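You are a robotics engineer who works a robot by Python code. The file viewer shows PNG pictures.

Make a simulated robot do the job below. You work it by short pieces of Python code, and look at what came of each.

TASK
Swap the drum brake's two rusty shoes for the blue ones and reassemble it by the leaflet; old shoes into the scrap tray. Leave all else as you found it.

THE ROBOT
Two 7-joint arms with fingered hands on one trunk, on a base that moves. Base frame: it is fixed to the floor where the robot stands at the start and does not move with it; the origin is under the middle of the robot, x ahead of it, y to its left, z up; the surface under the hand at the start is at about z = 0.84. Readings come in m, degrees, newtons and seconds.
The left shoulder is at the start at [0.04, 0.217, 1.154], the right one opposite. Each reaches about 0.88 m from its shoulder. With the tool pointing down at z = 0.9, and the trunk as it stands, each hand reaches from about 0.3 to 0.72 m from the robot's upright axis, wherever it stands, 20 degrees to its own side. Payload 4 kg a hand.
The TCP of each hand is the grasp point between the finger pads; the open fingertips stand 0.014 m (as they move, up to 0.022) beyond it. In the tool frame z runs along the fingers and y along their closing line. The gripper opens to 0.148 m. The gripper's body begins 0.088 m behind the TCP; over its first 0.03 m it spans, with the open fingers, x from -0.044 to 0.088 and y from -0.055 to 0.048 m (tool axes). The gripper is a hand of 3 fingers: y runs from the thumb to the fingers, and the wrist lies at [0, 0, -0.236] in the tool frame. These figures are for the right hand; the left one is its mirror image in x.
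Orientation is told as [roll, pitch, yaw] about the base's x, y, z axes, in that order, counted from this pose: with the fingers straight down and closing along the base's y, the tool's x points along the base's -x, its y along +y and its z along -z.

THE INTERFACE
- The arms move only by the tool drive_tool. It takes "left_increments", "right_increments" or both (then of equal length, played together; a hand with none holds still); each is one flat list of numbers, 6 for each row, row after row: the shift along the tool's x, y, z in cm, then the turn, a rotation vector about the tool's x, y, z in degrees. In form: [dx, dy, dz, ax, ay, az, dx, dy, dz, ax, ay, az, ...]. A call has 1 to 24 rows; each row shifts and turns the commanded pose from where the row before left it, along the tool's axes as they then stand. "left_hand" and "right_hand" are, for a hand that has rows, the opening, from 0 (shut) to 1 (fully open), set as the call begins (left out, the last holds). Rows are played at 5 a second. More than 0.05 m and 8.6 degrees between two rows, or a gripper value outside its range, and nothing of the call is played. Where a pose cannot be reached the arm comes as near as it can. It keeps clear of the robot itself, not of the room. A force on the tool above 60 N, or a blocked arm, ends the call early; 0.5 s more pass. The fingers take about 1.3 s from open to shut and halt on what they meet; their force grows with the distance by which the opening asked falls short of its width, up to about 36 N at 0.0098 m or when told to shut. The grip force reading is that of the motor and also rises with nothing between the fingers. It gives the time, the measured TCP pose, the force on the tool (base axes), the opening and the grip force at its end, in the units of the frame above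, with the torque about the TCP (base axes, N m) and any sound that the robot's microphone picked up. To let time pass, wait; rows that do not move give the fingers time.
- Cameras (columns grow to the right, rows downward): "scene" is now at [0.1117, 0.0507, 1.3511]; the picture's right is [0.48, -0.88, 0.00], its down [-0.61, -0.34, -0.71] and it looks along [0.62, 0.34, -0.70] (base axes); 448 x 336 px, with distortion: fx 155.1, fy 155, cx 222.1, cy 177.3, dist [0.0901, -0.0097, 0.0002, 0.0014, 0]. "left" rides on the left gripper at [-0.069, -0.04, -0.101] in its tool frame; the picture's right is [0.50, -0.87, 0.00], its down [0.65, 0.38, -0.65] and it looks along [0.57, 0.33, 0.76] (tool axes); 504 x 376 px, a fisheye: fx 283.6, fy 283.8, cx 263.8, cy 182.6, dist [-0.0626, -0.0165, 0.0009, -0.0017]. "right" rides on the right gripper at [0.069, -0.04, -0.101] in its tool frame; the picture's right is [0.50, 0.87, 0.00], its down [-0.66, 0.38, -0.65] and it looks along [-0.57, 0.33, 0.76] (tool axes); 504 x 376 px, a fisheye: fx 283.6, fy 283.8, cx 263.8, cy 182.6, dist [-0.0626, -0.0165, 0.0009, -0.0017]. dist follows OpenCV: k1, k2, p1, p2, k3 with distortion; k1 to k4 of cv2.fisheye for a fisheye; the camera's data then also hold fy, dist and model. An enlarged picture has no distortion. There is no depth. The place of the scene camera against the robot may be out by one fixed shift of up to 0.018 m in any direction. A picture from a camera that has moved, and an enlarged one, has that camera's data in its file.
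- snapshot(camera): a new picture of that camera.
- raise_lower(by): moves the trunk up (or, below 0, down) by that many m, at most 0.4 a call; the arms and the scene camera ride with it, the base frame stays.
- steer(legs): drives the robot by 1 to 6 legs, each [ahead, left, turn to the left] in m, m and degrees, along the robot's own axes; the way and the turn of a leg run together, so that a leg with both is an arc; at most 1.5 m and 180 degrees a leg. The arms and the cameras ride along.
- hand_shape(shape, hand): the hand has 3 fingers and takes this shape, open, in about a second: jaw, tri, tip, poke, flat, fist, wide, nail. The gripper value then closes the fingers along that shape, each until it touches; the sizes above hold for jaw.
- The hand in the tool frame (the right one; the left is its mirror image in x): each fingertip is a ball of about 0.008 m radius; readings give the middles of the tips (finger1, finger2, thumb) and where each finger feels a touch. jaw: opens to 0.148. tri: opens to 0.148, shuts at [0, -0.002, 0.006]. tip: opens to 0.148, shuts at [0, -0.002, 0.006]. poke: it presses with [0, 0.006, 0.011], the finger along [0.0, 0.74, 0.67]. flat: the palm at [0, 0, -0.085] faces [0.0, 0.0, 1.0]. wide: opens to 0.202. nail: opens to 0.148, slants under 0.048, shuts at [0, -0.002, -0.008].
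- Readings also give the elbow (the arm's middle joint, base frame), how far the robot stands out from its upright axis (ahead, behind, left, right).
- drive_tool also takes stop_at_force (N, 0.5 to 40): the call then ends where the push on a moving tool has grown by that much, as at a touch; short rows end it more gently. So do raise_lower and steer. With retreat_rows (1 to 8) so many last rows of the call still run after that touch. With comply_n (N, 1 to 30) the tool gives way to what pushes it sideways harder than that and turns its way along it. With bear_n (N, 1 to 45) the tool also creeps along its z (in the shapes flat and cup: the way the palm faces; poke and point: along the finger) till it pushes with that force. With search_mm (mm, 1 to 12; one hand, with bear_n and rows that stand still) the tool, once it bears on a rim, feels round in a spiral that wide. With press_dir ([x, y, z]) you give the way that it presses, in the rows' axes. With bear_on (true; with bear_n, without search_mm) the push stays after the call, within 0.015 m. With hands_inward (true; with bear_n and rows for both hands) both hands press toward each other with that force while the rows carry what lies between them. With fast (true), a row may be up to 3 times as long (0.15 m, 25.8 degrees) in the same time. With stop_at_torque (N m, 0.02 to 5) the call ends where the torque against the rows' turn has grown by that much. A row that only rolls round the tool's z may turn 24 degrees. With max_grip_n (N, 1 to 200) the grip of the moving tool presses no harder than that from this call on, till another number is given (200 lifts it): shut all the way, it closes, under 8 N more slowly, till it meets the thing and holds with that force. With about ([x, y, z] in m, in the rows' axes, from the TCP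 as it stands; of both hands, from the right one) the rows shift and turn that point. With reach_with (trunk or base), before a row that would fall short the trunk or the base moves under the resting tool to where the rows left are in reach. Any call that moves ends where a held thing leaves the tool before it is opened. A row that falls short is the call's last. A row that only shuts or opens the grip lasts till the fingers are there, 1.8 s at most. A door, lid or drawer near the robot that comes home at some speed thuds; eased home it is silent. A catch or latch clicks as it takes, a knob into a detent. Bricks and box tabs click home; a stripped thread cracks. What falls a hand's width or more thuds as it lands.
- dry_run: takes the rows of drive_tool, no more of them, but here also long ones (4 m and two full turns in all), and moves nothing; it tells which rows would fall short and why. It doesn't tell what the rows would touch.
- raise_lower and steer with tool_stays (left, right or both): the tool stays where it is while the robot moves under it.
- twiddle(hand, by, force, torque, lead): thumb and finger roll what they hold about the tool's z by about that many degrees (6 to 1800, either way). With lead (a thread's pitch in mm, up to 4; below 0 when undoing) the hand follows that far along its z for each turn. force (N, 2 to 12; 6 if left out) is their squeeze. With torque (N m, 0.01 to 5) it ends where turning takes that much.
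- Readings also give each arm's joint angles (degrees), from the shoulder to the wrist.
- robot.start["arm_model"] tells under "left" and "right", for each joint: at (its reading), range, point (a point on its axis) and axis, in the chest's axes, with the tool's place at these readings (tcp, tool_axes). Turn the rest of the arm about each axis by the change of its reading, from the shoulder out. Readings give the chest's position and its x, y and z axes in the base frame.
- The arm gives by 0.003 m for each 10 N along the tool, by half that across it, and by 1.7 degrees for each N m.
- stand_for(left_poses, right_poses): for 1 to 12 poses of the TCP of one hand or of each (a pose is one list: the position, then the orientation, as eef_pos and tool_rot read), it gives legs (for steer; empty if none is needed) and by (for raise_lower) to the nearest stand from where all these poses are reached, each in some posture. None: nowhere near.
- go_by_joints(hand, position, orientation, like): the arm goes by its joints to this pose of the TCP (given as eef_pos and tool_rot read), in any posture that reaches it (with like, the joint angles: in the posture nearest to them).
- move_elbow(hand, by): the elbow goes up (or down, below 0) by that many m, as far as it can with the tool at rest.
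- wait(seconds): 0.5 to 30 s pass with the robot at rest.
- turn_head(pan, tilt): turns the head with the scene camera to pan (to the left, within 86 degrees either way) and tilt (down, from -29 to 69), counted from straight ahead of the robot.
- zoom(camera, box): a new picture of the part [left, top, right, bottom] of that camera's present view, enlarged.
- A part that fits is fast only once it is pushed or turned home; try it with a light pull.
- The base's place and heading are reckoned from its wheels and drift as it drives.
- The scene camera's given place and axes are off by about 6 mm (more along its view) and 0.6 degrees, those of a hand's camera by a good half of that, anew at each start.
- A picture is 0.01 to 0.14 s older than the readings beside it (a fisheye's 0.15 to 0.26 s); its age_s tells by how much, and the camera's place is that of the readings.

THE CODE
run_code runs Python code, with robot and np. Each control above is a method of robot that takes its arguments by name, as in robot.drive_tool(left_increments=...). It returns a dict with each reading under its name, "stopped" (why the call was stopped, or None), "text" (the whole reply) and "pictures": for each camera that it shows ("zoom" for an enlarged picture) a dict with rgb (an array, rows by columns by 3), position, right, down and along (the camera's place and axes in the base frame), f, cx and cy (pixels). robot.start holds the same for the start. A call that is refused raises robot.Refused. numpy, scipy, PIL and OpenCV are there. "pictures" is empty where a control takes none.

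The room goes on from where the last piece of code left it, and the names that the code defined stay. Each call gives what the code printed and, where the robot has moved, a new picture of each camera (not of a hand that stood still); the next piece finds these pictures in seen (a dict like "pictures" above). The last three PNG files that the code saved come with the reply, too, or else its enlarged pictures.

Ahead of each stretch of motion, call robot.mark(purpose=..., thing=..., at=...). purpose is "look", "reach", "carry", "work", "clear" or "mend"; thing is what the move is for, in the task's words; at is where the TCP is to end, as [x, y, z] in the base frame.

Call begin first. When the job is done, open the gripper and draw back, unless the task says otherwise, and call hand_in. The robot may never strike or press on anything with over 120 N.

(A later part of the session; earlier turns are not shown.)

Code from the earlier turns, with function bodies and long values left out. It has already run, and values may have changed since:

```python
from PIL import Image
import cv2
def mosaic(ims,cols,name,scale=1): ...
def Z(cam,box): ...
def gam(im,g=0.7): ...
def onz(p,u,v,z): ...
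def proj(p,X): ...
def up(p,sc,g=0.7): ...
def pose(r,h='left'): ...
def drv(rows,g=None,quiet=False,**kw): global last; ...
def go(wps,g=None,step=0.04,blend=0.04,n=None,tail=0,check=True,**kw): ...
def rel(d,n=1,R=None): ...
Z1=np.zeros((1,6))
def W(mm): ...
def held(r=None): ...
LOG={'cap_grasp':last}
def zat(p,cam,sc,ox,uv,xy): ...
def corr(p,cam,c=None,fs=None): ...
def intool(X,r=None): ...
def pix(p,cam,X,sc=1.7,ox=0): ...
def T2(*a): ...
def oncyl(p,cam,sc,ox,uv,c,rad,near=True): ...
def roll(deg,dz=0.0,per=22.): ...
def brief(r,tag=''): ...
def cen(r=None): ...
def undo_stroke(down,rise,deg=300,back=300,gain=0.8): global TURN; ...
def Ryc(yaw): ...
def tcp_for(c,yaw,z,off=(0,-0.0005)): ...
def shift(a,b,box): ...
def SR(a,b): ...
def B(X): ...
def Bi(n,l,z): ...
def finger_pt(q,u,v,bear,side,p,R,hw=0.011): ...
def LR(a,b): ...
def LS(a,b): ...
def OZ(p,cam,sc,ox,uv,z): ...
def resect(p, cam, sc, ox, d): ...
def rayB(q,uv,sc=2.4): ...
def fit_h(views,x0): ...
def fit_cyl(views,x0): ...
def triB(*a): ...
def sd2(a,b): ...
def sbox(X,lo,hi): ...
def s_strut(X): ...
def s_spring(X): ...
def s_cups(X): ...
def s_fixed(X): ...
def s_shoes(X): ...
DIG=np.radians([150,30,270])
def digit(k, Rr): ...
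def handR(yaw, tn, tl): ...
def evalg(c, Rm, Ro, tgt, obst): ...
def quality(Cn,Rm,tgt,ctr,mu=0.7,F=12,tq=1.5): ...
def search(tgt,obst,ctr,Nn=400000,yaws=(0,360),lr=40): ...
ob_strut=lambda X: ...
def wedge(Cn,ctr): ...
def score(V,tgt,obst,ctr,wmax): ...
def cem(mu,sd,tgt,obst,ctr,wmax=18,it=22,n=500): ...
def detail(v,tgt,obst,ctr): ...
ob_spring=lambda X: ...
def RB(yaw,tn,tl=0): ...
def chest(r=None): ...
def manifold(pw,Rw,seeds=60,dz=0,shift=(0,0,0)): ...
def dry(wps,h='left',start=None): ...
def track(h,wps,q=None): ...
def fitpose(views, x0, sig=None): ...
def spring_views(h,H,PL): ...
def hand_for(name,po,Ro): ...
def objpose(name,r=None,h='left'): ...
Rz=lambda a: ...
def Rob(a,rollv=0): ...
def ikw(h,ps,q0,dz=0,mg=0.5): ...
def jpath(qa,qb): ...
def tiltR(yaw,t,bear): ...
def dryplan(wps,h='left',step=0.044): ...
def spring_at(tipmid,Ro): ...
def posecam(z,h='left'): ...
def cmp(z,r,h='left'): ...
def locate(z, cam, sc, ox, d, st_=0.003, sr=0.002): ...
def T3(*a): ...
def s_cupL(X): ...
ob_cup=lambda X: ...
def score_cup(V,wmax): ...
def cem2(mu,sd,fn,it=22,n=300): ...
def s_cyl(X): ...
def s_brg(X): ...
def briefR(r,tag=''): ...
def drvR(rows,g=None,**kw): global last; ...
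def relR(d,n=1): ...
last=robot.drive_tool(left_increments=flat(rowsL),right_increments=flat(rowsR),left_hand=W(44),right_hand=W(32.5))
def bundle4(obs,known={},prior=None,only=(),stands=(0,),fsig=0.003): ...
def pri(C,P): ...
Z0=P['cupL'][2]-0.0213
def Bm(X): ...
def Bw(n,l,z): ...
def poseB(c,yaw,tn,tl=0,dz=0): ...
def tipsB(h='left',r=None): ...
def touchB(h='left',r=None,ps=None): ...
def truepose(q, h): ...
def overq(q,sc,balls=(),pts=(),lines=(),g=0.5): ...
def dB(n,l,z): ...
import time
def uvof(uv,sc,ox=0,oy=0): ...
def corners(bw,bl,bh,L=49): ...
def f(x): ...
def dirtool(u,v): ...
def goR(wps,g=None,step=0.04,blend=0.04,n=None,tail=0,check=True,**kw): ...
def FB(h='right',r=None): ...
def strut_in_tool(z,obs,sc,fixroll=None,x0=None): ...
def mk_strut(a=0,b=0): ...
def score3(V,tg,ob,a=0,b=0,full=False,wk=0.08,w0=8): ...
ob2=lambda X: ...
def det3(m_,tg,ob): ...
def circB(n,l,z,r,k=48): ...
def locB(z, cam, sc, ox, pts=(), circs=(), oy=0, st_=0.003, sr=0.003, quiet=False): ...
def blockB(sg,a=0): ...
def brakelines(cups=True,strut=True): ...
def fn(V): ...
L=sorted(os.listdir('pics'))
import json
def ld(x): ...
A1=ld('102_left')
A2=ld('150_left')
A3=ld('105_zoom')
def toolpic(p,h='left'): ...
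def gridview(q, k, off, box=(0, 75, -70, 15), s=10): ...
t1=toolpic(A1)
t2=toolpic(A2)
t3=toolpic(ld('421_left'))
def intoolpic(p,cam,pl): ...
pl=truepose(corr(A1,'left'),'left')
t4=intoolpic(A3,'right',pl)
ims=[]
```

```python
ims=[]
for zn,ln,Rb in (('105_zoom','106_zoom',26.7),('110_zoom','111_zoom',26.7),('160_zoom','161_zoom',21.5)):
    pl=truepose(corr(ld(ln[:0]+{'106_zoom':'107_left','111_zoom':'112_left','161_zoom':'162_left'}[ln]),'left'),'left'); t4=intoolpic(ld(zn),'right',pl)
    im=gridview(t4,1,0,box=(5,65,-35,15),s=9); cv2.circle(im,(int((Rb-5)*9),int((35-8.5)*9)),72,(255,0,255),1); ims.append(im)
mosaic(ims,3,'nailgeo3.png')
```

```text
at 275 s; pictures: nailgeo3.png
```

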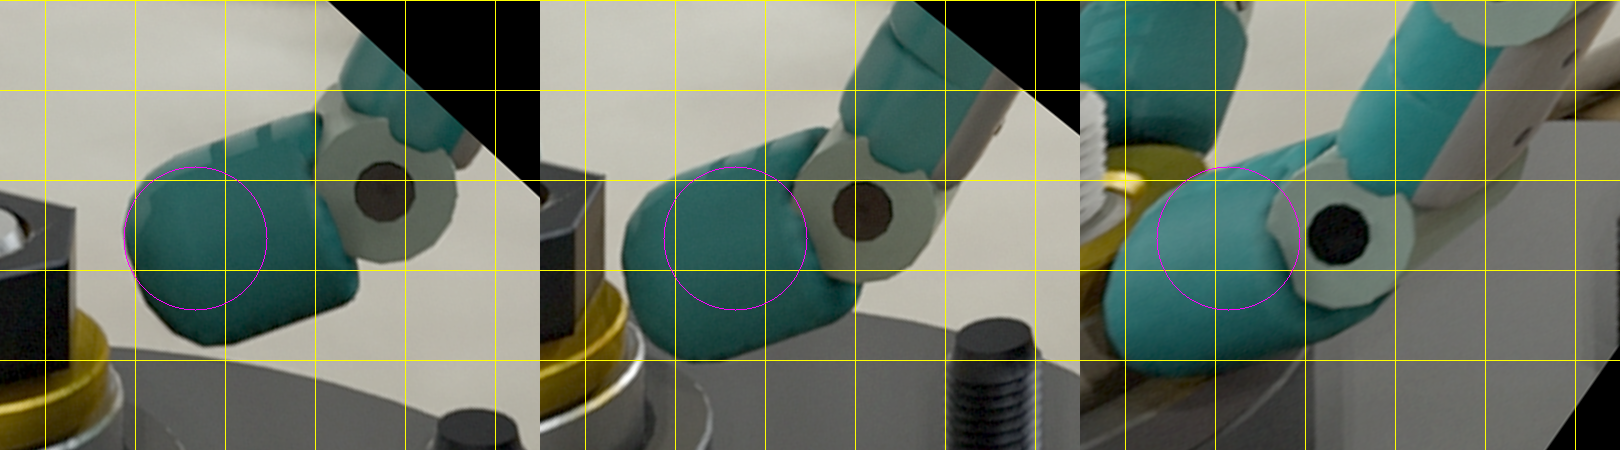

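```python
def digitN(k,Rr):
    Rr=np.asarray(Rr,float); o=0*Rr; d=26.7-Rr
    S=lambda a,b:np.stack([a,b+o],-1)
    j=S(Rr+20.5,16.5); m=S(63-0.6*d,45.5-0.3*d); b=S(38+o,88)
    pts=np.stack([S(Rr,8.6),S(Rr-4.3,0.8),S(Rr-4.3,0.8),S(Rr+1.5,8),S(Rr+8,10.5),S(Rr+14,13.2),j,j+.33*(m-j),j+.66*(m-j),m,m+.33*(b-m),m+.66*(b-m)],-2)
    rad=np.array([8,1,1,8.5,9.5,10,10,10,10,11,10.5,10.5]); lat=np.array([0,4,-4]+[0]*9)
    c_,s_=np.cos(DIG[k]),np.sin(DIG[k])
    return np.stack([pts[...,0]*c_-lat*s_,pts[...,0]*s_+lat*c_,-pts[...,1]],-1),rad
def s_fix2(X):
    n,l,z=X[...,0],np.abs(X[...,1]),X[...,2]; rc=np.hypot(n-58.8,z-12.1)
    return np.minimum(s_fixed(X),np.minimum(sd2(rc-11,l-14.5),sd2(rc-9.8,l-20)))
ob3=lambda X:np.minimum.reduce([s_fix2(X),s_shoes(X),s_cups(X)])
def scoreN(V,tg,ob,a=0,b=0,full=False,hmax=6.0,Rmin=None):
    # V: yaw,tn,tl,TCP(3),Ro
    Rm=handR(V[:,0],V[:,1],V[:,2]); p=V[:,3:6]; Ro=V[:,6]; Nn=len(V)
    cl=np.full(Nn,99.); tc=cl.copy(); c2=cl.copy(); Rc=np.zeros((Nn,3)); H=np.zeros((Nn,3)); Lc=np.zeros((Nn,3)); side=np.zeros((Nn,3))
    def Wd(pts): return p[:,None]+np.einsum('nij,nkj->nki',Rm,pts)
    zc=np.stack([Rm[:,0,2],Rm[:,2,2]],-1); zc/=np.linalg.norm(zc,axis=1,keepdims=True)
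    for k in range(3):
        pts,rad=digitN(k,Ro); X=Wd(pts); cl=np.minimum(cl,(ob(X)-rad).min(1)); tc=np.minimum(tc,(tg(X)-rad).min(1))
        e=Rm@np.array([np.cos(DIG[k]),np.sin(DIG[k]),0]); dr=np.linspace(0,1,31)[None]*(Ro[:,None]-7.5)
        Y=X[:,None,:3]-dr[...,None,None]*e[:,None,None]; s=(tg(Y)-[6,0.7,0.7]).min(-1); hit=s<0; i=hit.argmax(1)
        Rc[:,k]=np.where(hit.any(1),Ro-dr[np.arange(Nn),i],np.nan); r_=np.nan_to_num(Rc[:,k],nan=8)
        pts,rad=digitN(k,r_); X=Wd(pts); c2=np.minimum(c2,(ob(X)-rad).min(1))
        dv=np.stack([34.1+a-X[:,0,0],11.2+b-X[:,0,2]],-1); H[:,k]=(dv*zc).sum(1); Lc[:,k]=X[:,0,1]; side[:,k]=np.sign(dv[:,0]*zc[:,1]-dv[:,1]*zc[:,0])
    top=np.einsum('nji,nj->ni',Rm,np.array([0,0,85.])-p); cl=np.minimum(cl,sd2(np.hypot(top[:,0],top[:,1])-50,top[:,2]+85)-4)
    inside=np.minimum(Lc[:,2]-Lc[:,:2].min(1),Lc[:,:2].max(1)-Lc[:,2]); sp=np.nan_to_num(np.nanmax(Rc,1)-np.nanmin(Rc,1),nan=9)
    m=np.minimum(np.minimum(cl,tc+1),c2)
    s=np.minimum(m,4)-1.0*np.maximum(H.max(1)-hmax,0)-0.4*np.maximum(sp-2,0)-0.3*np.maximum(7-inside,0)-4*np.isnan(Rc).sum(1)-0.01*np.hypot(V[:,1],V[:,2])-3*(side[:,0]!=side[:,1])-3*(side[:,0]==side[:,2])
    return (s,cl,tc,c2,H,Rc,Lc) if full else (s,)
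def detN(m_,tg,ob,a=0,b=0,v=False):
    s_,cl,tc,c2,H,Rc,Lc=scoreN(m_[None],tg,ob,a,b,full=True); print(m_.round(1),'s %.1f open %.1f tgt %.1f shut %.1f'%(s_[0],cl[0],tc[0],c2[0]),'H',H[0].round(1),'Rc',Rc[0].round(1),'l',Lc[0].round(0))
    if v:
        Rm=handR(*m_[:3])
        for k in range(3):
            for nm,r_ in (('open',m_[6]),('shut',Rc[0][k])):
                pts,rad=digitN(k,r_); X=m_[3:6]+pts@Rm.T
                print('   d',k,nm,X[0].round(0),'fix',(s_fix2(X)-rad).round(1),'shoe',(s_shoes(X)-rad).min().round(1),'cup',(s_cups(X)-rad).min().round(1),'tg',(tg(X)-rad).min().round(1))
tg=mk_strut(0.5,0.2); outN=[]
for mu in ([-90,25,8,37,-24,9,17],[-90,15,0,37,-30,9,17],[90,30,0,33,0,9,18],[90,20,0,33,-12,9,17],[90,-5,0,32,-30,9,17],[90,10,10,32,-28,9,17]):
    m_=cem2(mu,[8,8,8,2,4,2,2],lambda V:scoreN(V,tg,ob3,0.5,0.2),it=25,n=250); detN(m_,tg,ob3,0.5,0.2); outN.append(m_)
```

```text
[-85.   31.4   6.   39.1 -26.6   9.9  12.5] s -0.8 open -0.5 tgt -1.4 shut -0.4 H [4.  6.  4.8] Rc [10.7 12.5 11.8] l [-36. -16. -28.]
[-89.   33.3   4.6  39.7 -29.1  10.8  13.2] s -0.7 open -0.4 tgt -1.4 shut -0.4 H [4.5 6.  5.2] Rc [10.5 11.7 12.4] l [-39. -20. -30.]
[92.7 33.6  0.  35.2  1.2  8.7 13.3] s -2.4 open -2.1 tgt -3.0 shut -2.0 H [6. 6. 6.] Rc [13.3 13.3 11.9] l [ 12. -11.   2.]
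[92.8 33.6  0.  35.2  1.2  8.7 13.3] s -2.4 open -2.0 tgt -3.0 shut -2.0 H [6. 6. 6.] Rc [13.3 13.3 11.9] l [ 12. -11.   2.]
[ 86.2   0.4  -0.1  32.  -26.4   8.8  10. ] s -2.0 open -2.0 tgt -3.0 shut -2.0 H [6. 6. 6.] Rc [10. 10. 10.] l [-17. -35. -27.]
[ 86.2   0.4  -0.1  32.  -26.4   8.8  10. ] s -2.0 open -2.0 tgt -3.0 shut -2.0 H [6. 6. 6.] Rc [10. 10. 10.] l [-17. -35. -27.]
at 275 s; pictures: none, as the robot has not moved
```

```python
for i in (1,2,4): detN(outN[i],tg,ob3,0.5,0.2,v=True)
```

```text
[-89.   33.3   4.6  39.7 -29.1  10.8  13.2] s -0.7 open -0.4 tgt -1.4 shut -0.4 H [4.5 6.  5.2] Rc [10.5 11.7 12.4] l [-39. -20. -30.]
   d 0 open [ 41. -41.  21.] fix [15.5 19.7 14.3 15.7 20.4 25.5 31.9 41.1 50.8 60.1 62.6 56.5] shoe -0.4 cup 25.9 tg -0.6
   d 0 shut [ 40. -39.  20.] fix [13.8 18.2 12.3 14.  18.4 23.5 29.8 39.2 49.  58.4 61.7 55.9] shoe -0.0 cup 25.2 tg -1.7
   d 1 open [ 40. -18.  22.] fix [ 3.1  4.3  8.3  1.4  1.6  3.5  7.1 15.9 22.1 20.9 10.  -0.3] shoe 10.3 cup 39.0 tg 0.3
   d 1 shut [ 39. -20.  22.] fix [ 3.8  5.5  8.9  2.1  1.7  3.5  7.  15.6 21.6 20.6  9.6 -0.4] shoe 9.5 cup 37.7 tg -0.4
   d 2 open [ 24. -30.  11.] fix [ 9.7 17.5 19.3  8.4  3.8  0.9 -0.4  1.1  6.1 12.5 22.9 30.6] shoe 1.1 cup 8.6 tg -1.4
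   d 2 shut [ 25. -30.  11.] fix [10.1 16.9 19.7  8.9  4.1  1.1 -0.3  1.   5.9 12.2 23.2 30.5] shoe 1.2 cup 8.6 tg -2.0
[92.7 33.6  0.  35.2  1.2  8.7 13.3] s -2.4 open -2.1 tgt -3.0 shut -2.0 H [6. 6. 6.] Rc [13.3 13.3 11.9] l [ 12. -11.   2.]
   d 0 open [24. 12. 12.] fix [-0.3 13.5  7.  -0.9 -2.  -1.2  1.7  7.4 15.  22.9 27.  25.7] shoe 7.0 cup -2.0 tg -2.1
   d 0 shut [24. 12. 12.] fix [-0.3 13.5  7.  -0.9 -2.  -1.2  1.7  7.4 15.  22.9 27.  25.7] shoe 7.0 cup -2.0 tg -2.1
   d 1 open [ 25. -11.  12.] fix [ 0.1  7.1 12.7 -0.6 -1.5 -0.6  2.4  8.4 16.  23.9 25.8 23.9] shoe 7.4 cup -2.0 tg -3.0
   d 1 shut [ 25. -11.  12.] fix [ 0.1  7.1 12.7 -0.6 -1.5 -0.6  2.4  8.4 16.  23.9 25.8 23.9] shoe 7.4 cup -2.0 tg -3.0
   d 2 open [42.  2. 23.] fix [ 1.5  4.6  4.8 -0.1  0.2  3.1  8.4 18.9 29.5 38.2 27.4 15.6] shoe 18.2 cup 52.6 tg -0.7
   d 2 shut [40.  2. 22.] fix [ 2.1  5.6  5.9  0.4  0.3  2.8  7.8 18.2 28.8 37.7 27.1 15.3] shoe 18.3 cup 51.9 tg -1.9
[ 86.2   0.4  -0.1  32.  -26.4   8.8  10. ] s -2.0 open -2.0 tgt -3.0 shut -2.0 H [6. 6. 6.] Rc [10. 10. 10.] l [-17. -35. -27.]
   d 0 open [ 28. -17.  17.] fix [ 7.1 14.6 13.1  5.2  2.9  2.9 -0.5 -2.  -0.4  2.8  0.3  0.1] shoe 10.6 cup 28.8 tg -3.0
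   d 0 shut [ 28. -17.  17.] fix [ 7.1 14.6 13.1  5.2  2.9  2.9 -0.5 -2.  -0.4  2.8  0.3  0.1] shoe 10.6 cup 28.8 tg -3.0
   d 1 open [ 26. -35.  17.] fix [16.7 16.9 20.5 16.5 18.9 22.3 27.3 35.6 44.7 50.4 46.9 44.1] shoe 5.6 cup -2.0 tg -2.1
   d 1 shut [ 26. -35.  17.] fix [16.7 16.9 20.5 16.5 18.9 22.3 27.3 35.6 44.7 50.4 46.9 44.1] shoe 5.6 cup -2.0 tg -2.1
   d 2 open [ 42. -27.  17.] fix [ 2.5 14.9 10.5  1.  -1.8 -2.  -0.7  6.7 16.4 26.1 37.7 50.9] shoe -2.0 cup 34.9 tg -2.3
   d 2 shut [ 42. -27.  17.] fix [ 2.5 14.9 10.5  1.  -1.8 -2.  -0.7  6.7 16.4 26.1 37.7 50.9] shoe -2.0 cup 34.9 tg -2.3
at 275 s; pictures: none, as the robot has not moved
```

```python
def fnN(V,Ro=15.3,hmax=6.5):
    V=V.copy(); V[:,6]=Ro; return scoreN(V,tg,ob3,0.5,0.2,hmax=hmax)
for hm in (5.5,6.5,7.5):
    m_=cem2([-87,33,6,39.5,-29,10.5,15.3],[6,6,6,2,3,2,.1],lambda V:fnN(V,15.3,hm),it=25,n=250); m_[6]=15.3; detN(m_,tg,ob3,0.5,0.2,v=(hm==6.5))
    if hm==6.5: mN=m_.copy()
```

```text
[-87.7  33.7   4.5  39.7 -27.8  10.2  15.3] s -1.3 open -1.0 tgt 0.2 shut -1.0 H [4.1 5.5 4.7] Rc [10.4 12.2 12.2] l [-37. -18. -29.]
[-87.   32.7   4.3  39.5 -28.1  11.2  15.3] s -1.1 open -0.3 tgt 0.6 shut -0.3 H [5.1 6.5 5.7] Rc [10.6 12.4 12.4] l [-38. -18. -29.]
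   d 0 open [ 42. -42.  22.] fix [15.7 20.  14.6 16.  20.6 25.7 32.1 41.2 50.9 60.1 61.9 55.5] shoe -0.3 cup 27.3 tg 1.1
   d 0 shut [ 40. -38.  21.] fix [12.9 17.4 11.3 13.  17.3 22.2 28.5 37.9 47.7 57.2 60.2 54.5] shoe 1.1 cup 26.1 tg -1.1
   d 1 open [ 40. -15.  23.] fix [ 2.4  2.8  7.1  1.1  1.8  3.8  7.3 16.3 22.4 21.5 10.4 -0.1] shoe 12.2 cup 41.5 tg 0.9
   d 1 shut [ 39. -18.  22.] fix [ 3.4  4.4  9.   1.8  2.   3.8  7.2 15.8 21.5 20.7  9.8 -0.3] shoe 10.6 cup 39.0 tg -0.4
   d 2 open [ 22. -29.  10.] fix [ 8.  16.7 18.7  6.8  2.7  0.3 -0.3  2.   7.5 14.3 23.3 30.9] shoe 1.9 cup 8.3 tg 0.6
   d 2 shut [ 24. -29.  12.] fix [ 9.7 17.  20.   8.4  3.7  0.9 -0.2  1.5  6.6 13.1 24.1 30.4] shoe 1.9 cup 8.5 tg -1.8
[-86.3  31.6   4.   39.  -28.4  12.   15.3] s -1.4 open 0.4 tgt 0.7 shut 0.4 H [6.1 7.5 6.7] Rc [11.1 13.  13. ] l [-38. -17. -30.]
at 275 s; pictures: none, as the robot has not moved
```

```python
def poseT(tcp,yaw,tn,tl=0): return Bw(*tcp),RB(yaw,tn,tl)
GN=np.array([-87,32.7,4.3,39.5,-28.3,11.0])
pN,RN=poseT(GN[3:],*GN[:3])
pL,RL=pose(last)
robot.mark(purpose='mend',thing='strut',at=pN.round(4).tolist())
r=go([(pL+dB(0,0,25),RL),(pN+dB(-2,-1,72),RN)],quiet=True,step=0.03,blend=0.012)
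last=robot.hand_shape(shape='nail',hand='left'); brief(last)
r=drv([Z1]*2,g=W(13),quiet=True); brief(r); print(r['left_fingertips'])
r=go([(pN+dB(-1.0,0,19),RN)],quiet=True,step=0.025); brief(r); print(tipsB(),touchB())
time.sleep(0.3)
zL=Z('left',[130,40,390,300]); zR=Z('right',[130,10,230,110])
mosaic([up(zL,1.7,0.55),up(zR,1.7,0.55)],2,'strut_v.png')
```

```text
rows 3 err mm [ -3.    1.7 -37.7] deg [3.69 2.82 3.16]
 t 277.3 [0.4311, 0.346, 0.9463] [32.1, 6.8, -62.3] F [1.4, 2.4, 0.8] M [0.04, 0.0, -0.1] w 0.1357 g 0.0 q7 -63.6  
 t 280.6 [0.4322, 0.3451, 0.9467] [32.1, 6.8, -62.3] F [0.27, 0.36, 0.16] M [0.02, 0.0, 0.03] w 0.0138 g 0.1 q7 -63.6  
[[-0.0121, 0.0075, -0.0076], [0.012, 0.0073, -0.0083], [0.0002, -0.0154, -0.0088]]
  rows 2 err mm [-1.5 -0.4 -1.3] deg [-0.16  0.26  0.2 ]
 t 281.7 [0.4355, 0.3435, 0.9294] [32.6, 2.4, -65.2] F [-0.1, -0.2, 0.4] M [0.01, -0.01, 0.0] w 0.0138 g 0.1 q7 -58.6  
[[ 39.2 -41.2  38.8]
 [ 37.5 -15.8  39.3]
 [ 19.3 -29.1  27.8]] None
at 282 s; pictures: scene, left, strut_v.png
```

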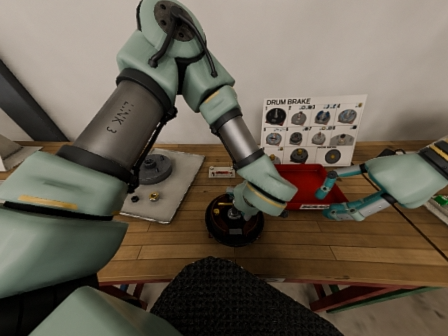

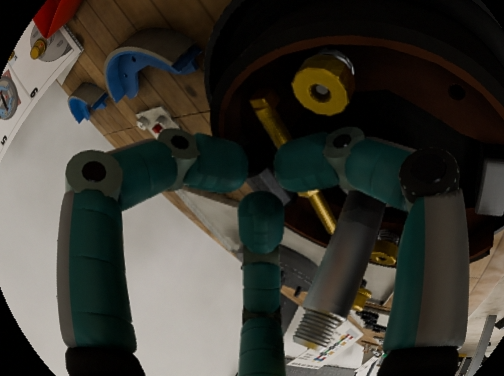

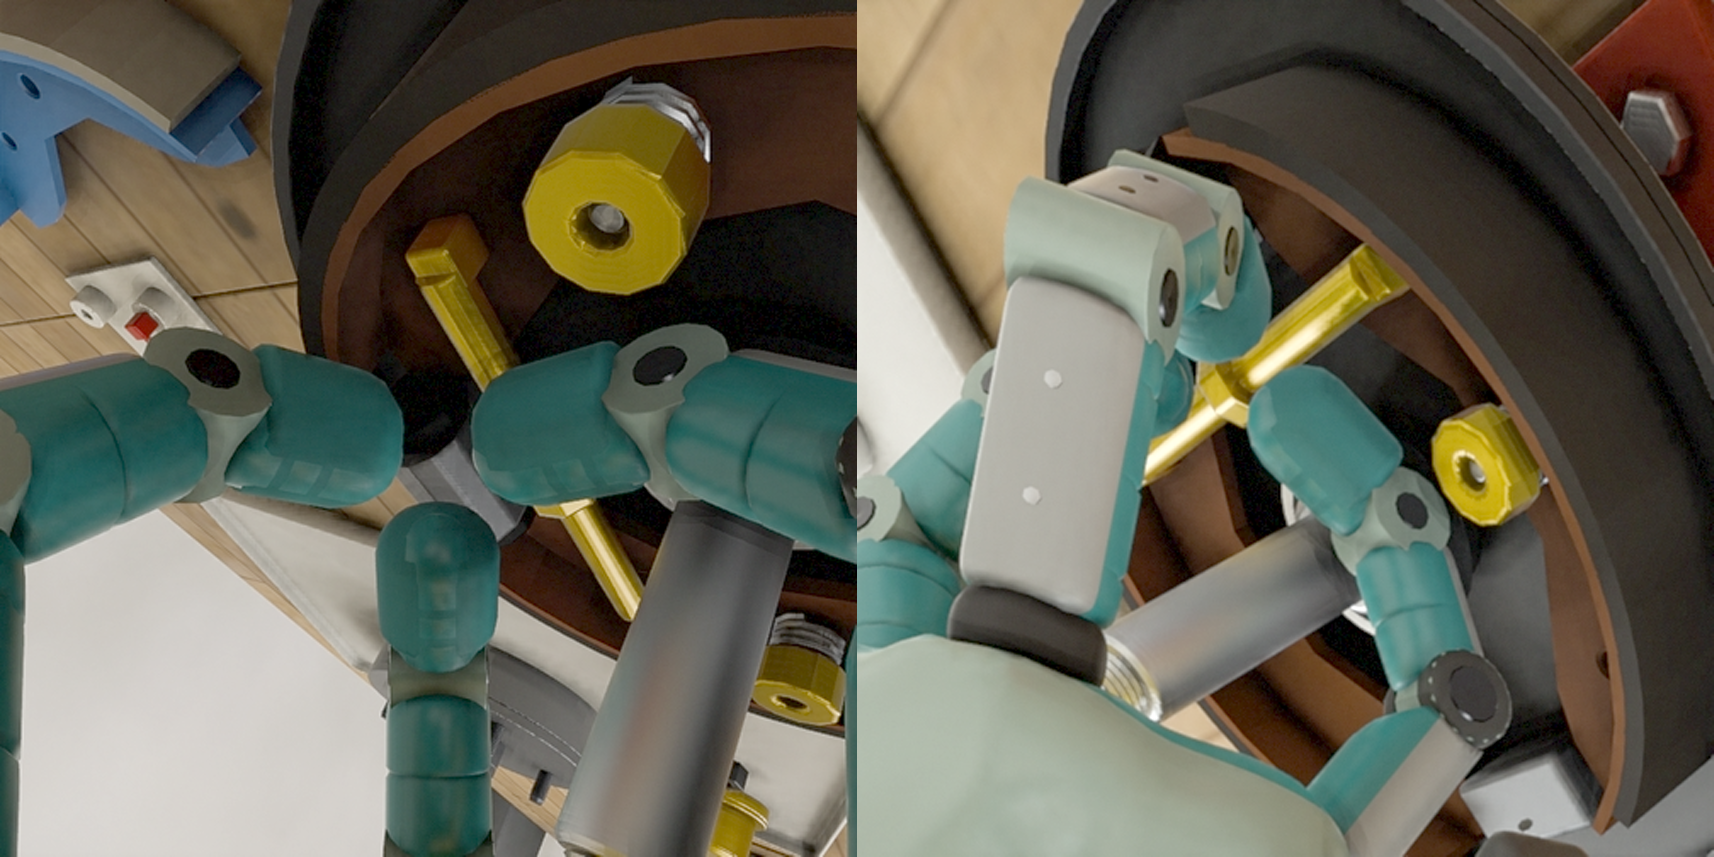

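```python
_go0=go
def go(wps,g=None,ok=False,**kw):
    kw.setdefault('quiet',True); r=_go0(wps,g,**kw); brief(r)
    if r['stopped'] and not ok: raise RuntimeError('stopped: '+r['stopped'])
    return r
qL_=locB(zL,'left',1.7,0,circs=[((0,-58,21.3,9.1),[(525,202),(540,168),(575,150),(621,156),(663,183),(687,223),(682,264),(650,290),(603,292),(558,274),(529,238)]),((0,0,70,9),[(556,833),(600,848)]),((0,58,21.3,9.1),[(753,690),(790,684),(840,707),(812,724)])])
qR_=locB(zR,'right',1.7,857,circs=[((0,-58,21.3,9.1),[(1432,452),(1438,424),(1460,416),(1485,434),(1507,475),(1509,505),(1497,525),(1463,515),(1440,482)]),
     ((0,0,8.1,20.7),[(1325,440),(1370,465),(1410,520),(1437,590),(1430,628),(1405,641),(1370,632)]),((0,0,84.3,6),[(1038,692),(1050,679),(1075,697),(1090,730),(1080,744),(1052,722)])])
tp,tR=truepose(qL_,'left'); T=tp+np.array(last['left_fingertips'])@tR.T
print('TCP',Bm(tp),'reading',Bm(pose(last)[0]))
print('bottom corners on web',[Bm(onz(qL_,*uvof(uv,1.7),Z0+0.0027)) for uv in ((468,212),(429,220),(488,251))])
print('top corners',[Bm(onz(qL_,*uvof(uv,1.7),Z0+0.0108)) for uv in ((446,246),(404,254))])
print('far end',Bm(onz(qL_,*uvof((629,612),1.7),Z0+0.014)))
mosaic([overq(qL_,1.7,balls=T,lines=brakelines()),overq(qR_,1.7,balls=T,lines=brakelines())],2,'strut_w.png')
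```

```text
cam shift (brake mm) [ 0.3  1.  -0.8] rot [-0.06 -0.3   0.11] res [ 2.2  0.7 -0.2  1.2  1.8  1.1  0.9  1.4  2.2  0.9  1.1 -0.5  2.4  1.6 -0.8 -0.4  0.8]
   cam shift (brake mm) [-0.2 -1.9  2.6] rot [ 0.26  0.18 -0.02] res [ 1.2  0.6 -1.5 -0.7  0.2  0.6 -0.5 -0.2  0.8  1.1  1.3  2.9  0.2 -0.6  0.2 -0.  -0.6 -1.6 -1.9  0.2 -0.4 -1. ]
TCP [ 37.6 -27.5  29. ] reading [ 37.  -28.1  28.7]
bottom corners on web [array([ 31.1, -52.2,   2.7]), array([ 38.7, -52.2,   2.7]), array([ 31.3, -45.2,   2.7])]
top corners [array([ 30.6, -52.4,  10.8]), array([ 38.8, -52.3,  10.8])]
far end [35.4 46.1 14. ]
at 282 s; pictures: strut_w.png
```

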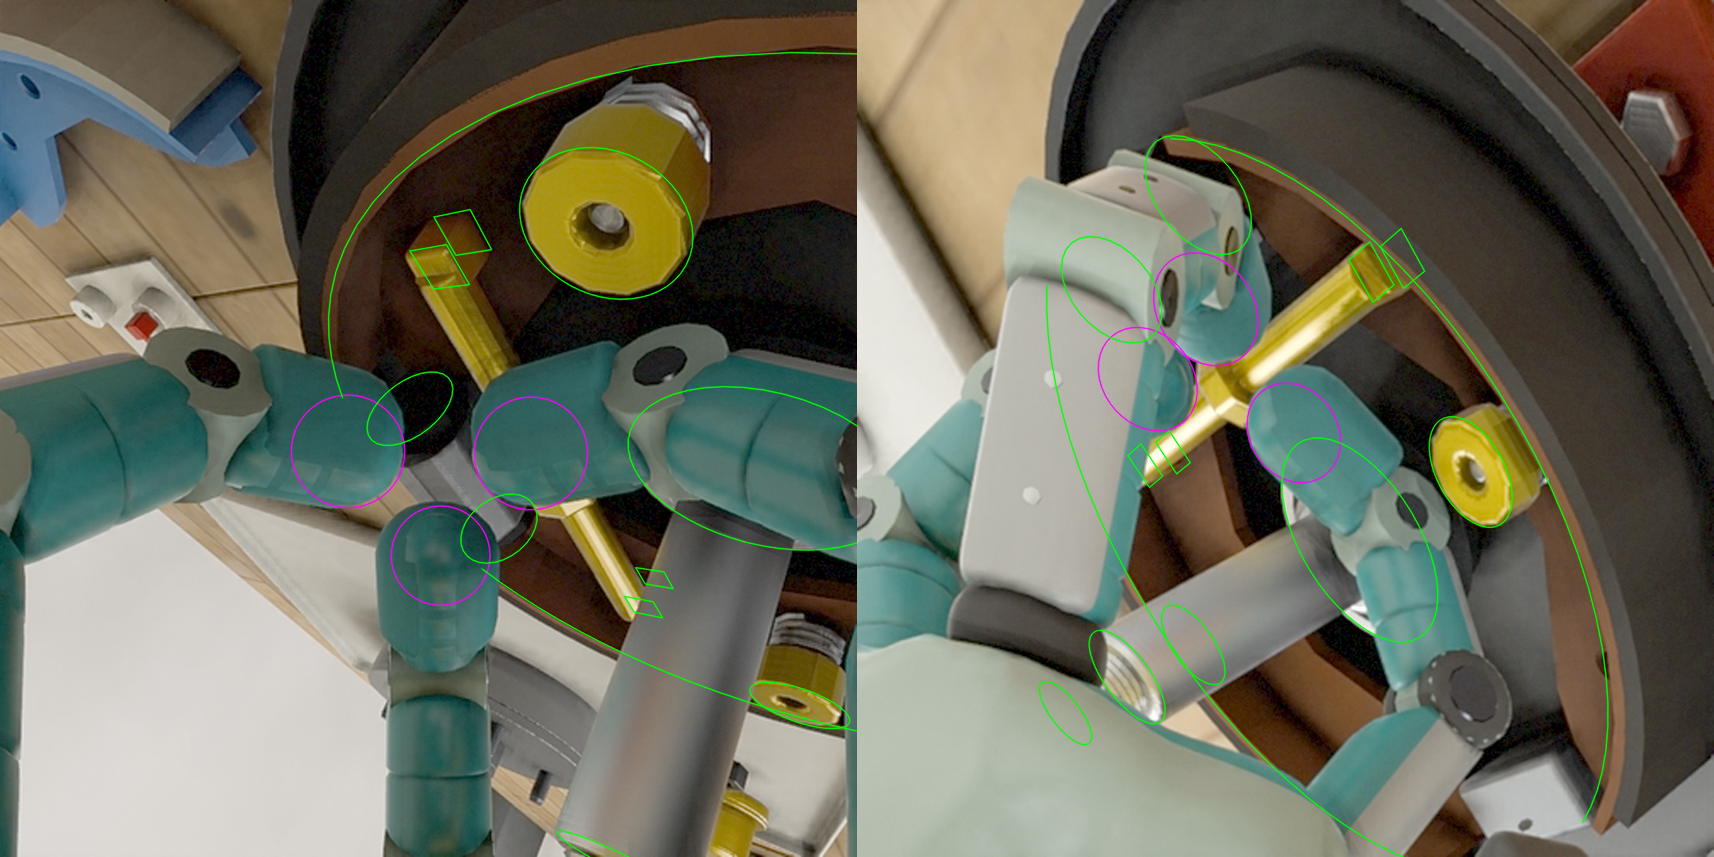

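```python
robot.mark(purpose='reach',thing='strut',at=pN.round(4).tolist())
d=np.array([39.0,-28.6,15.0])-Bm(tp)
r=drv(np.vstack([rel(dB(*d),3),Z1]),quiet=True,stop_at_force=3); brief(r); print(FB('left'),Bm(pose(last)[0]),tipsB(),touchB())
time.sleep(0.3)
zL=Z('left',[130,40,390,300]); zR=Z('right',[130,10,230,110])
mosaic([up(zL,1.7,0.55),up(zR,1.7,0.55)],2,'strut_x.png')
```

```text
t 282.8 [0.4381, 0.3445, 0.9153] [32.7, 2.5, -65.2] F [0.9, -0.7, 0.5] M [-0.02, 0.03, 0.02] w 0.0137 g 0.0 q7 -57.4  
[ 0.59 -0.97  0.5 ] [ 39.7 -28.1  14.6] [[ 42.  -41.3  24.7]
 [ 40.2 -15.8  25.2]
 [ 22.1 -29.1  13.6]] None
at 283 s; pictures: scene, left, strut_x.png
```

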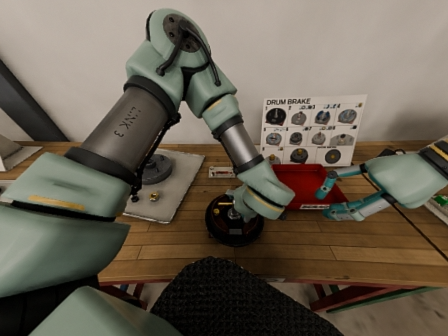

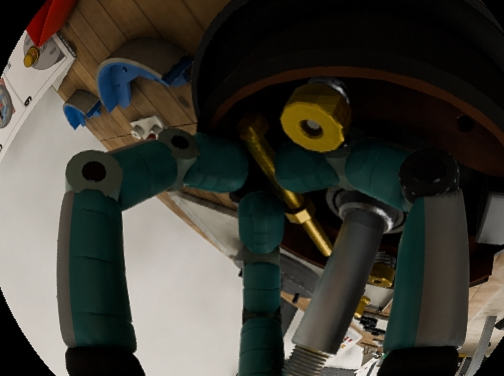

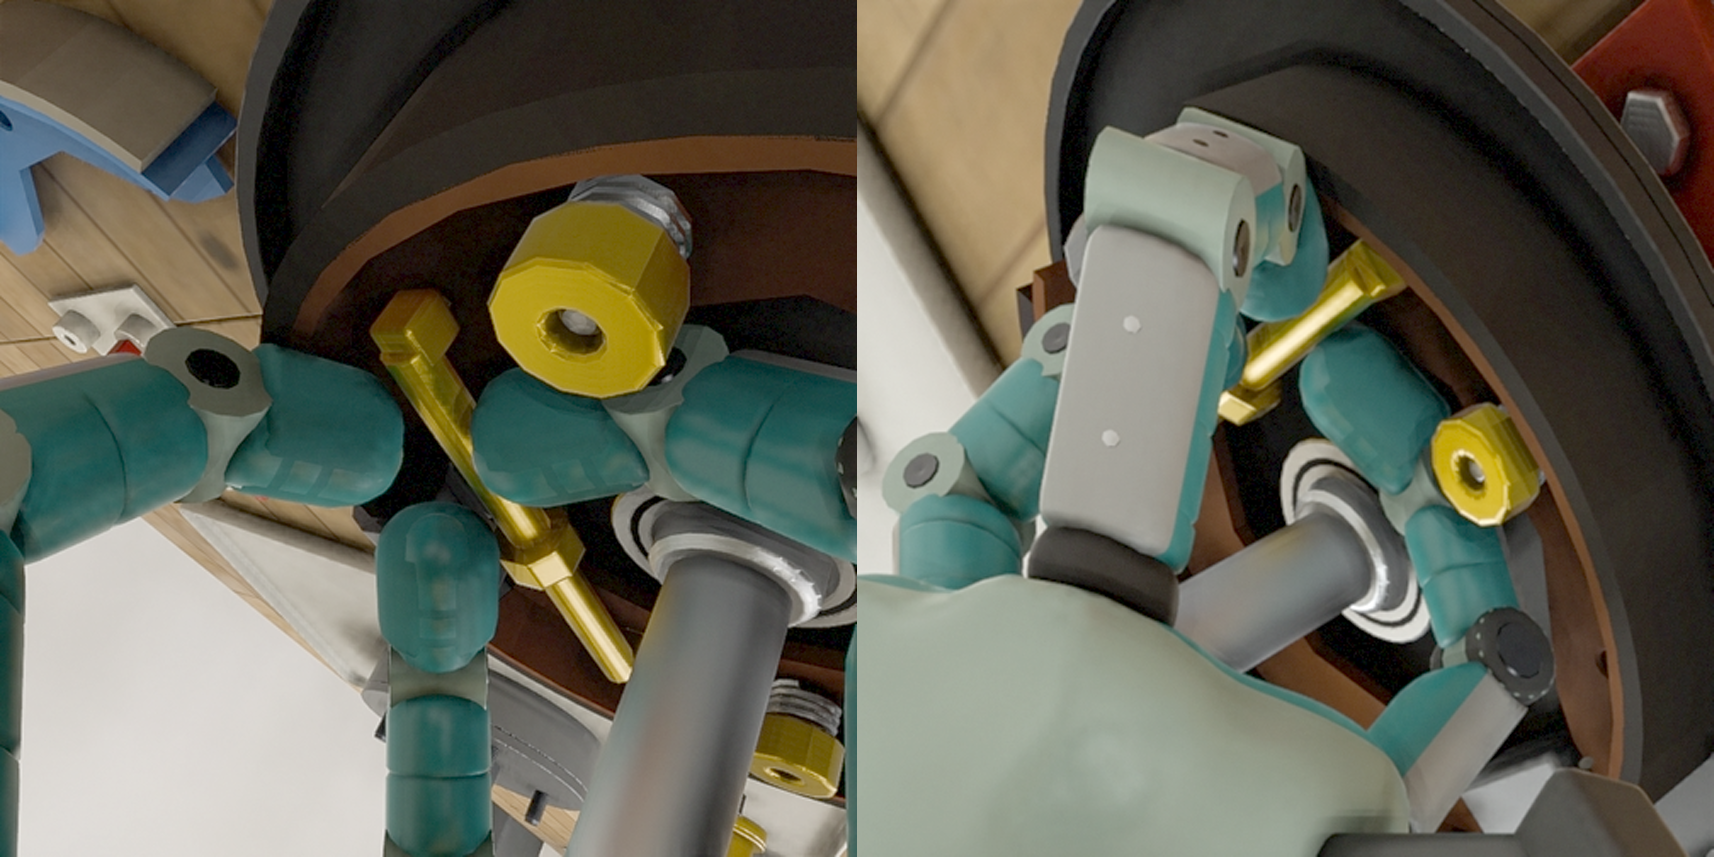

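```python
qL_=locB(zL,'left',1.7,0,circs=[((0,-58,21.3,9.1),[(487,303),(503,270),(542,256),(590,264),(636,295),(662,335),(659,375),(625,397),(575,393),(526,370),(493,337)]),((0,58,21.3,9.1),[(752,761),(790,757),(838,782),(810,797)]),((0,0,8.1,20.7),[(611,510),(622,548),(650,578)])],
  pts=[((31.2,-52.2,2.7),(437,288)),((38.6,-52.2,2.7),(398,290)),((31.2,-45.2,2.7),(460,325))])
tp,tR=truepose(qL_,'left'); print('TCP',Bm(tp),'reading',Bm(pose(last)[0]))
print('rod in tool',tR.T@(Bw(34.9,-28,11.2)-tp)*1000)
d=np.array([39.8,-28.6,9.6])-Bm(tp); print(d)
r=drv(np.vstack([rel(dB(*d),3),Z1,Z1]),quiet=True,stop_at_force=4); brief(r); print(FB('left'),Bm(pose(last)[0]),tipsB(),touchB(),r['left_fingertips'])
time.sleep(0.3)
zL=Z('left',[130,40,390,300]); zR=Z('right',[130,10,230,110])
mosaic([up(zL,1.7,0.55),up(zR,1.7,0.55)],2,'strut_y.png')
```

```text
cam shift (brake mm) [-0.4  0.   0.5] rot [ 0.27 -0.13  0.36] res [ 0.5 -1.5  0.6  0.4  0.6 -1.1  1.2 -0.1 -0.7 -0.4  1.2  1.1 -0.3 -0.3  1.5  1.5 -0.1  3.7 -3.  -2.3  0.2  0.2 -0.5 -1.9]
TCP [ 39.  -29.4  14.9] reading [ 39.7 -28.1  14.6]
rod in tool [ 1.4429 -5.3651  1.0685]
[ 0.8  0.8 -5.3]
 t 284.1 [0.4382, 0.3451, 0.913] [32.5, 2.4, -65.3] F [-0.47, 0.33, 3.25] M [-0.02, -0.01, -0.03] w 0.0144 g 0.0 q7 -57.0  
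[-0.32  0.48  3.25] [ 40.1 -27.6  12.3] [[ 43.3 -40.   23.1]
 [ 40.6 -15.3  22.9]
 [ 22.4 -28.5  11.4]] [[48.3, -50.3, 20.1], [7.0, 1.1, 85.8], [28.9, -32.3, 5.8]] [[-0.0121, 0.0082, -0.0083], [0.0127, 0.0066, -0.0078], [0.0002, -0.0154, -0.0088]]
at 284 s; pictures: scene, left, strut_y.png
```

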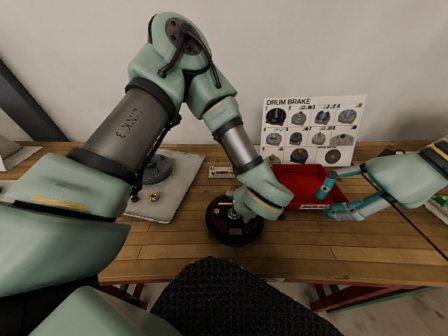

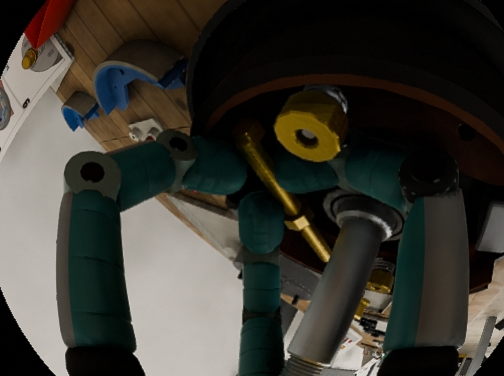

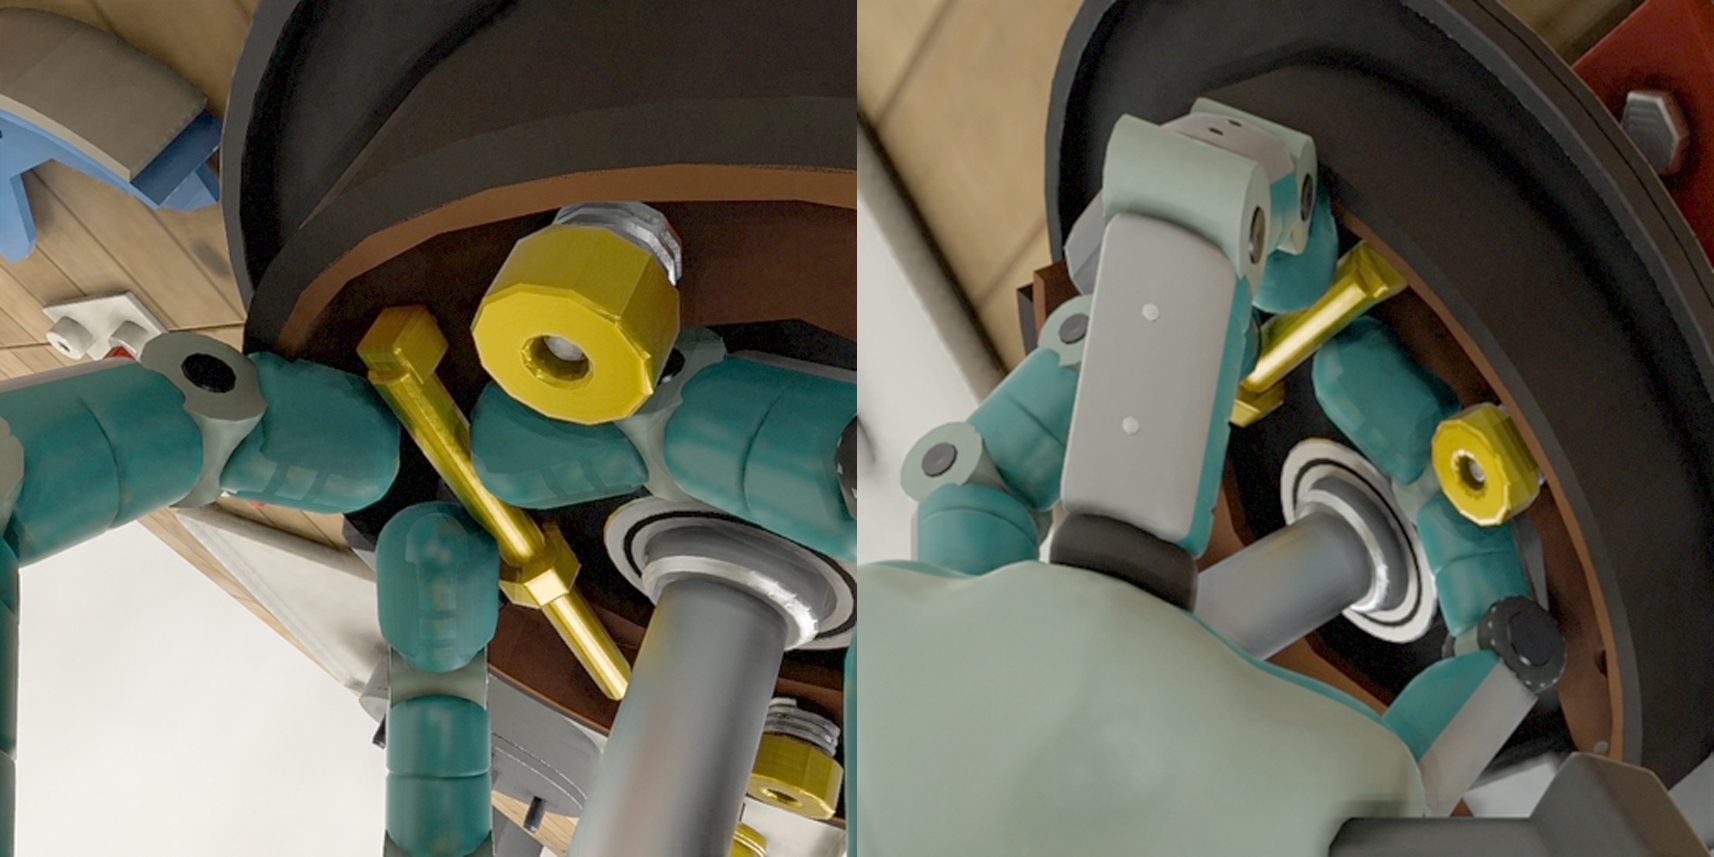

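```python
r=drv(np.vstack([[0,0,0.13,0,0,0],Z1]),quiet=True,stop_at_force=5); brief(r); print(FB('left'),Bm(pose(last)[0]),touchB())
r=drv([Z1]*2,g=0.0,max_grip_n=5,quiet=True); brief(r); print(FB('left'),Bm(pose(last)[0]),tipsB(),touchB(),r['left_fingertips'],r.get('left_touch'))
time.sleep(0.3)
zL=Z('left',[130,40,390,300]); zR=Z('right',[130,10,230,110])
mosaic([up(zL,1.7,0.55),up(zR,1.7,0.55)],2,'strut_z.png')
```

```text
t 284.9 [0.4385, 0.3451, 0.9128] [32.6, 2.3, -65.3] F [-1.2, 0.3, 5.6] M [-0.06, 0.02, -0.07] w 0.0146 g 0.0 q7 -57.0  
[-1.01  0.71  5.6 ] [ 40.3 -27.7  12.1] [[47.8, -50.0, 19.7], [6.2, 1.2, 85.7], [29.3, -32.5, 6.0]]
 t 286.0 [0.438, 0.3436, 0.9117] [32.5, 2.3, -65.3] F [-1.29, 0.48, 5.08] M [-0.03, 0.06, -0.03] w 0.0083 g 5.0 q7 -57.1  
[-1.03  0.91  5.08] [ 39.3 -28.9  11. ] [[ 41.8 -36.   19.9]
 [ 39.7 -16.4  21.8]
 [ 23.9 -29.6  10.5]] [[36.8, -35.5, 15.2], [5.1, -0.5, 84.3], [29.2, -31.9, 8.8]] [[-0.0069, 0.0066, -0.0067], [0.0129, 0.0066, -0.0081], [0.0003, -0.0133, -0.0079]] [[-0.0062, -0.0001, -0.0054], [0.0336, 0.0115, -0.0781], [-0.0024, -0.0098, -0.0038]]
at 286 s; pictures: scene, left, strut_z.png
```

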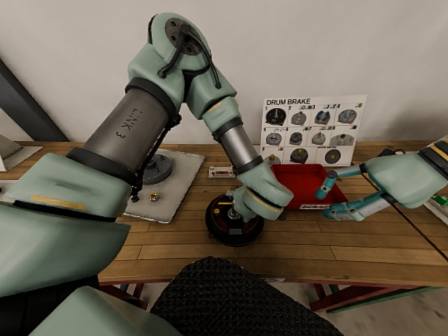

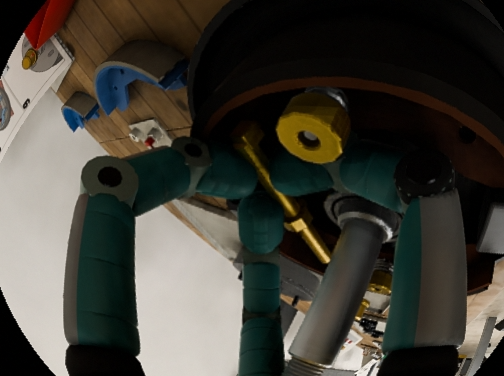

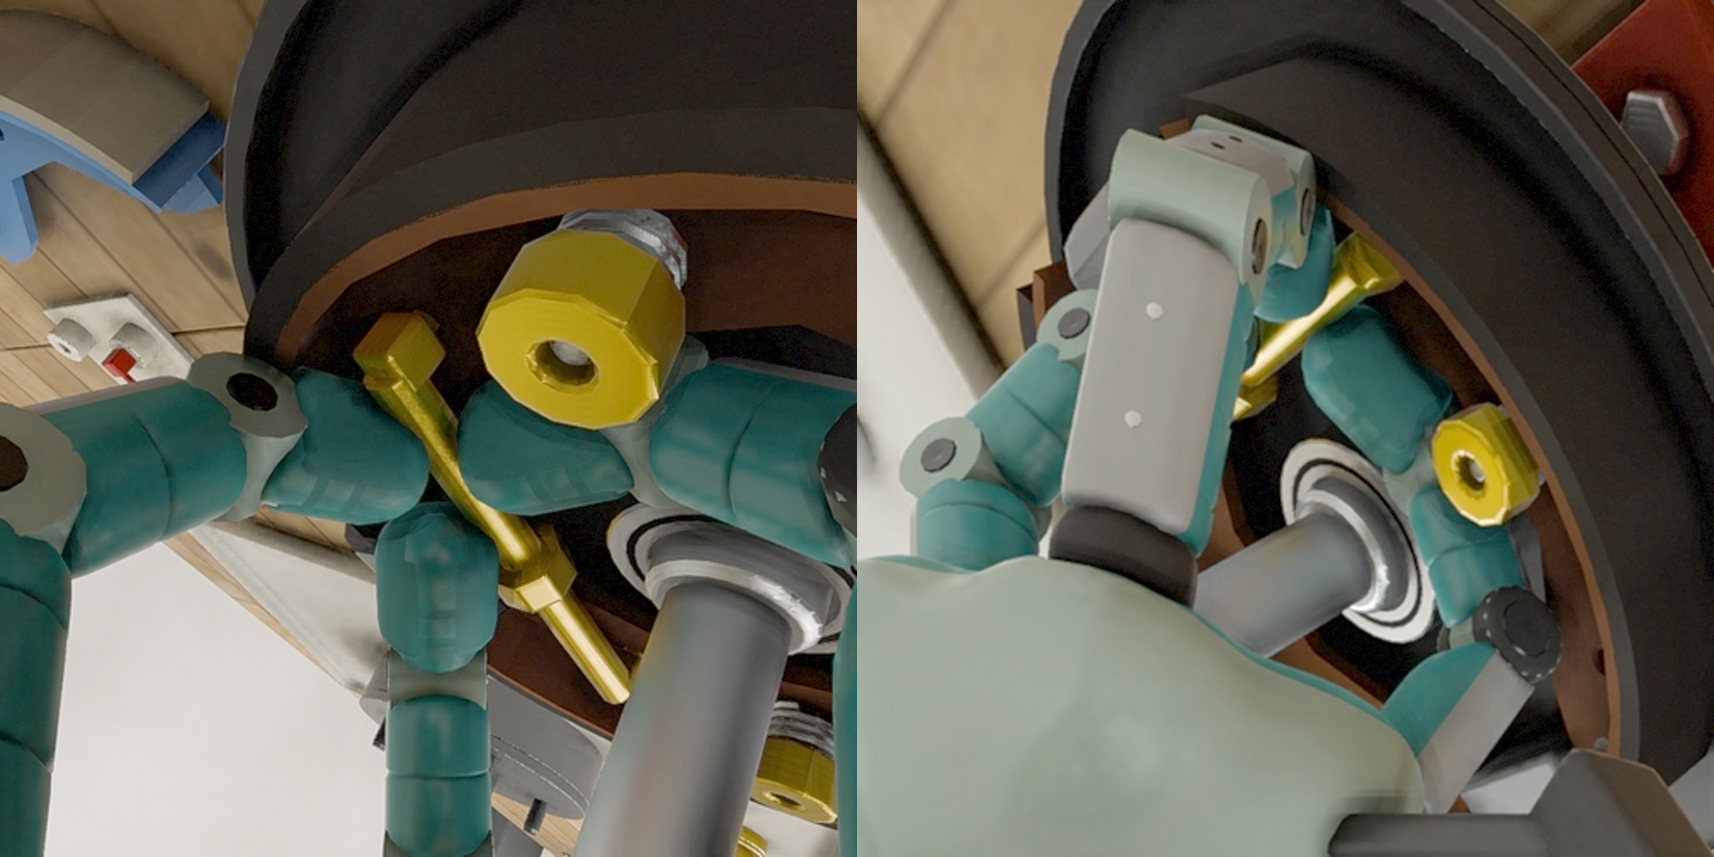

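```python
SG=dict(r=dict(last),zL=zL,zR=zR)
robot.mark(purpose='carry',thing='strut',at=(pose(last)[0]+dB(0,0,105)).round(4).tolist())
r=drv(np.vstack([rel(dB(0.3,0,8),4),Z1,Z1]),quiet=True,stop_at_force=10); brief(r); print(FB('left'),Bm(pose(last)[0]),tipsB(),r['left_fingertips'],r.get('left_touch'))
time.sleep(0.3)
zL=Z('left',[130,40,390,300]); zR=Z('right',[130,10,230,110])
mosaic([up(zL,1.7,0.55),up(zR,1.7,0.55)],2,'st_a.png')
```

```text
t 287.3 [0.4396, 0.3444, 0.9173] [32.8, 2.3, -65.3] F [-0.84, 0.2, -0.43] M [-0.01, -0.01, 0.01] w 0.0072 g 3.7 q7 -57.5  
[-0.71  0.49 -0.43] [ 41.1 -28.8  16.6] [[ 42.1 -34.9  25.8]
 [ 40.9 -19.6  28.3]
 [ 25.7 -29.5  16. ]] [[-0.0058, 0.0056, -0.0077], [0.0096, 0.0065, -0.0093], [0.0003, -0.0133, -0.0079]] [[-0.0039, 0.0, -0.004], [0.007, 0.0015, -0.0026], [-0.0003, -0.0071, -0.0051]]
at 287 s; pictures: scene, left, st_a.png
```

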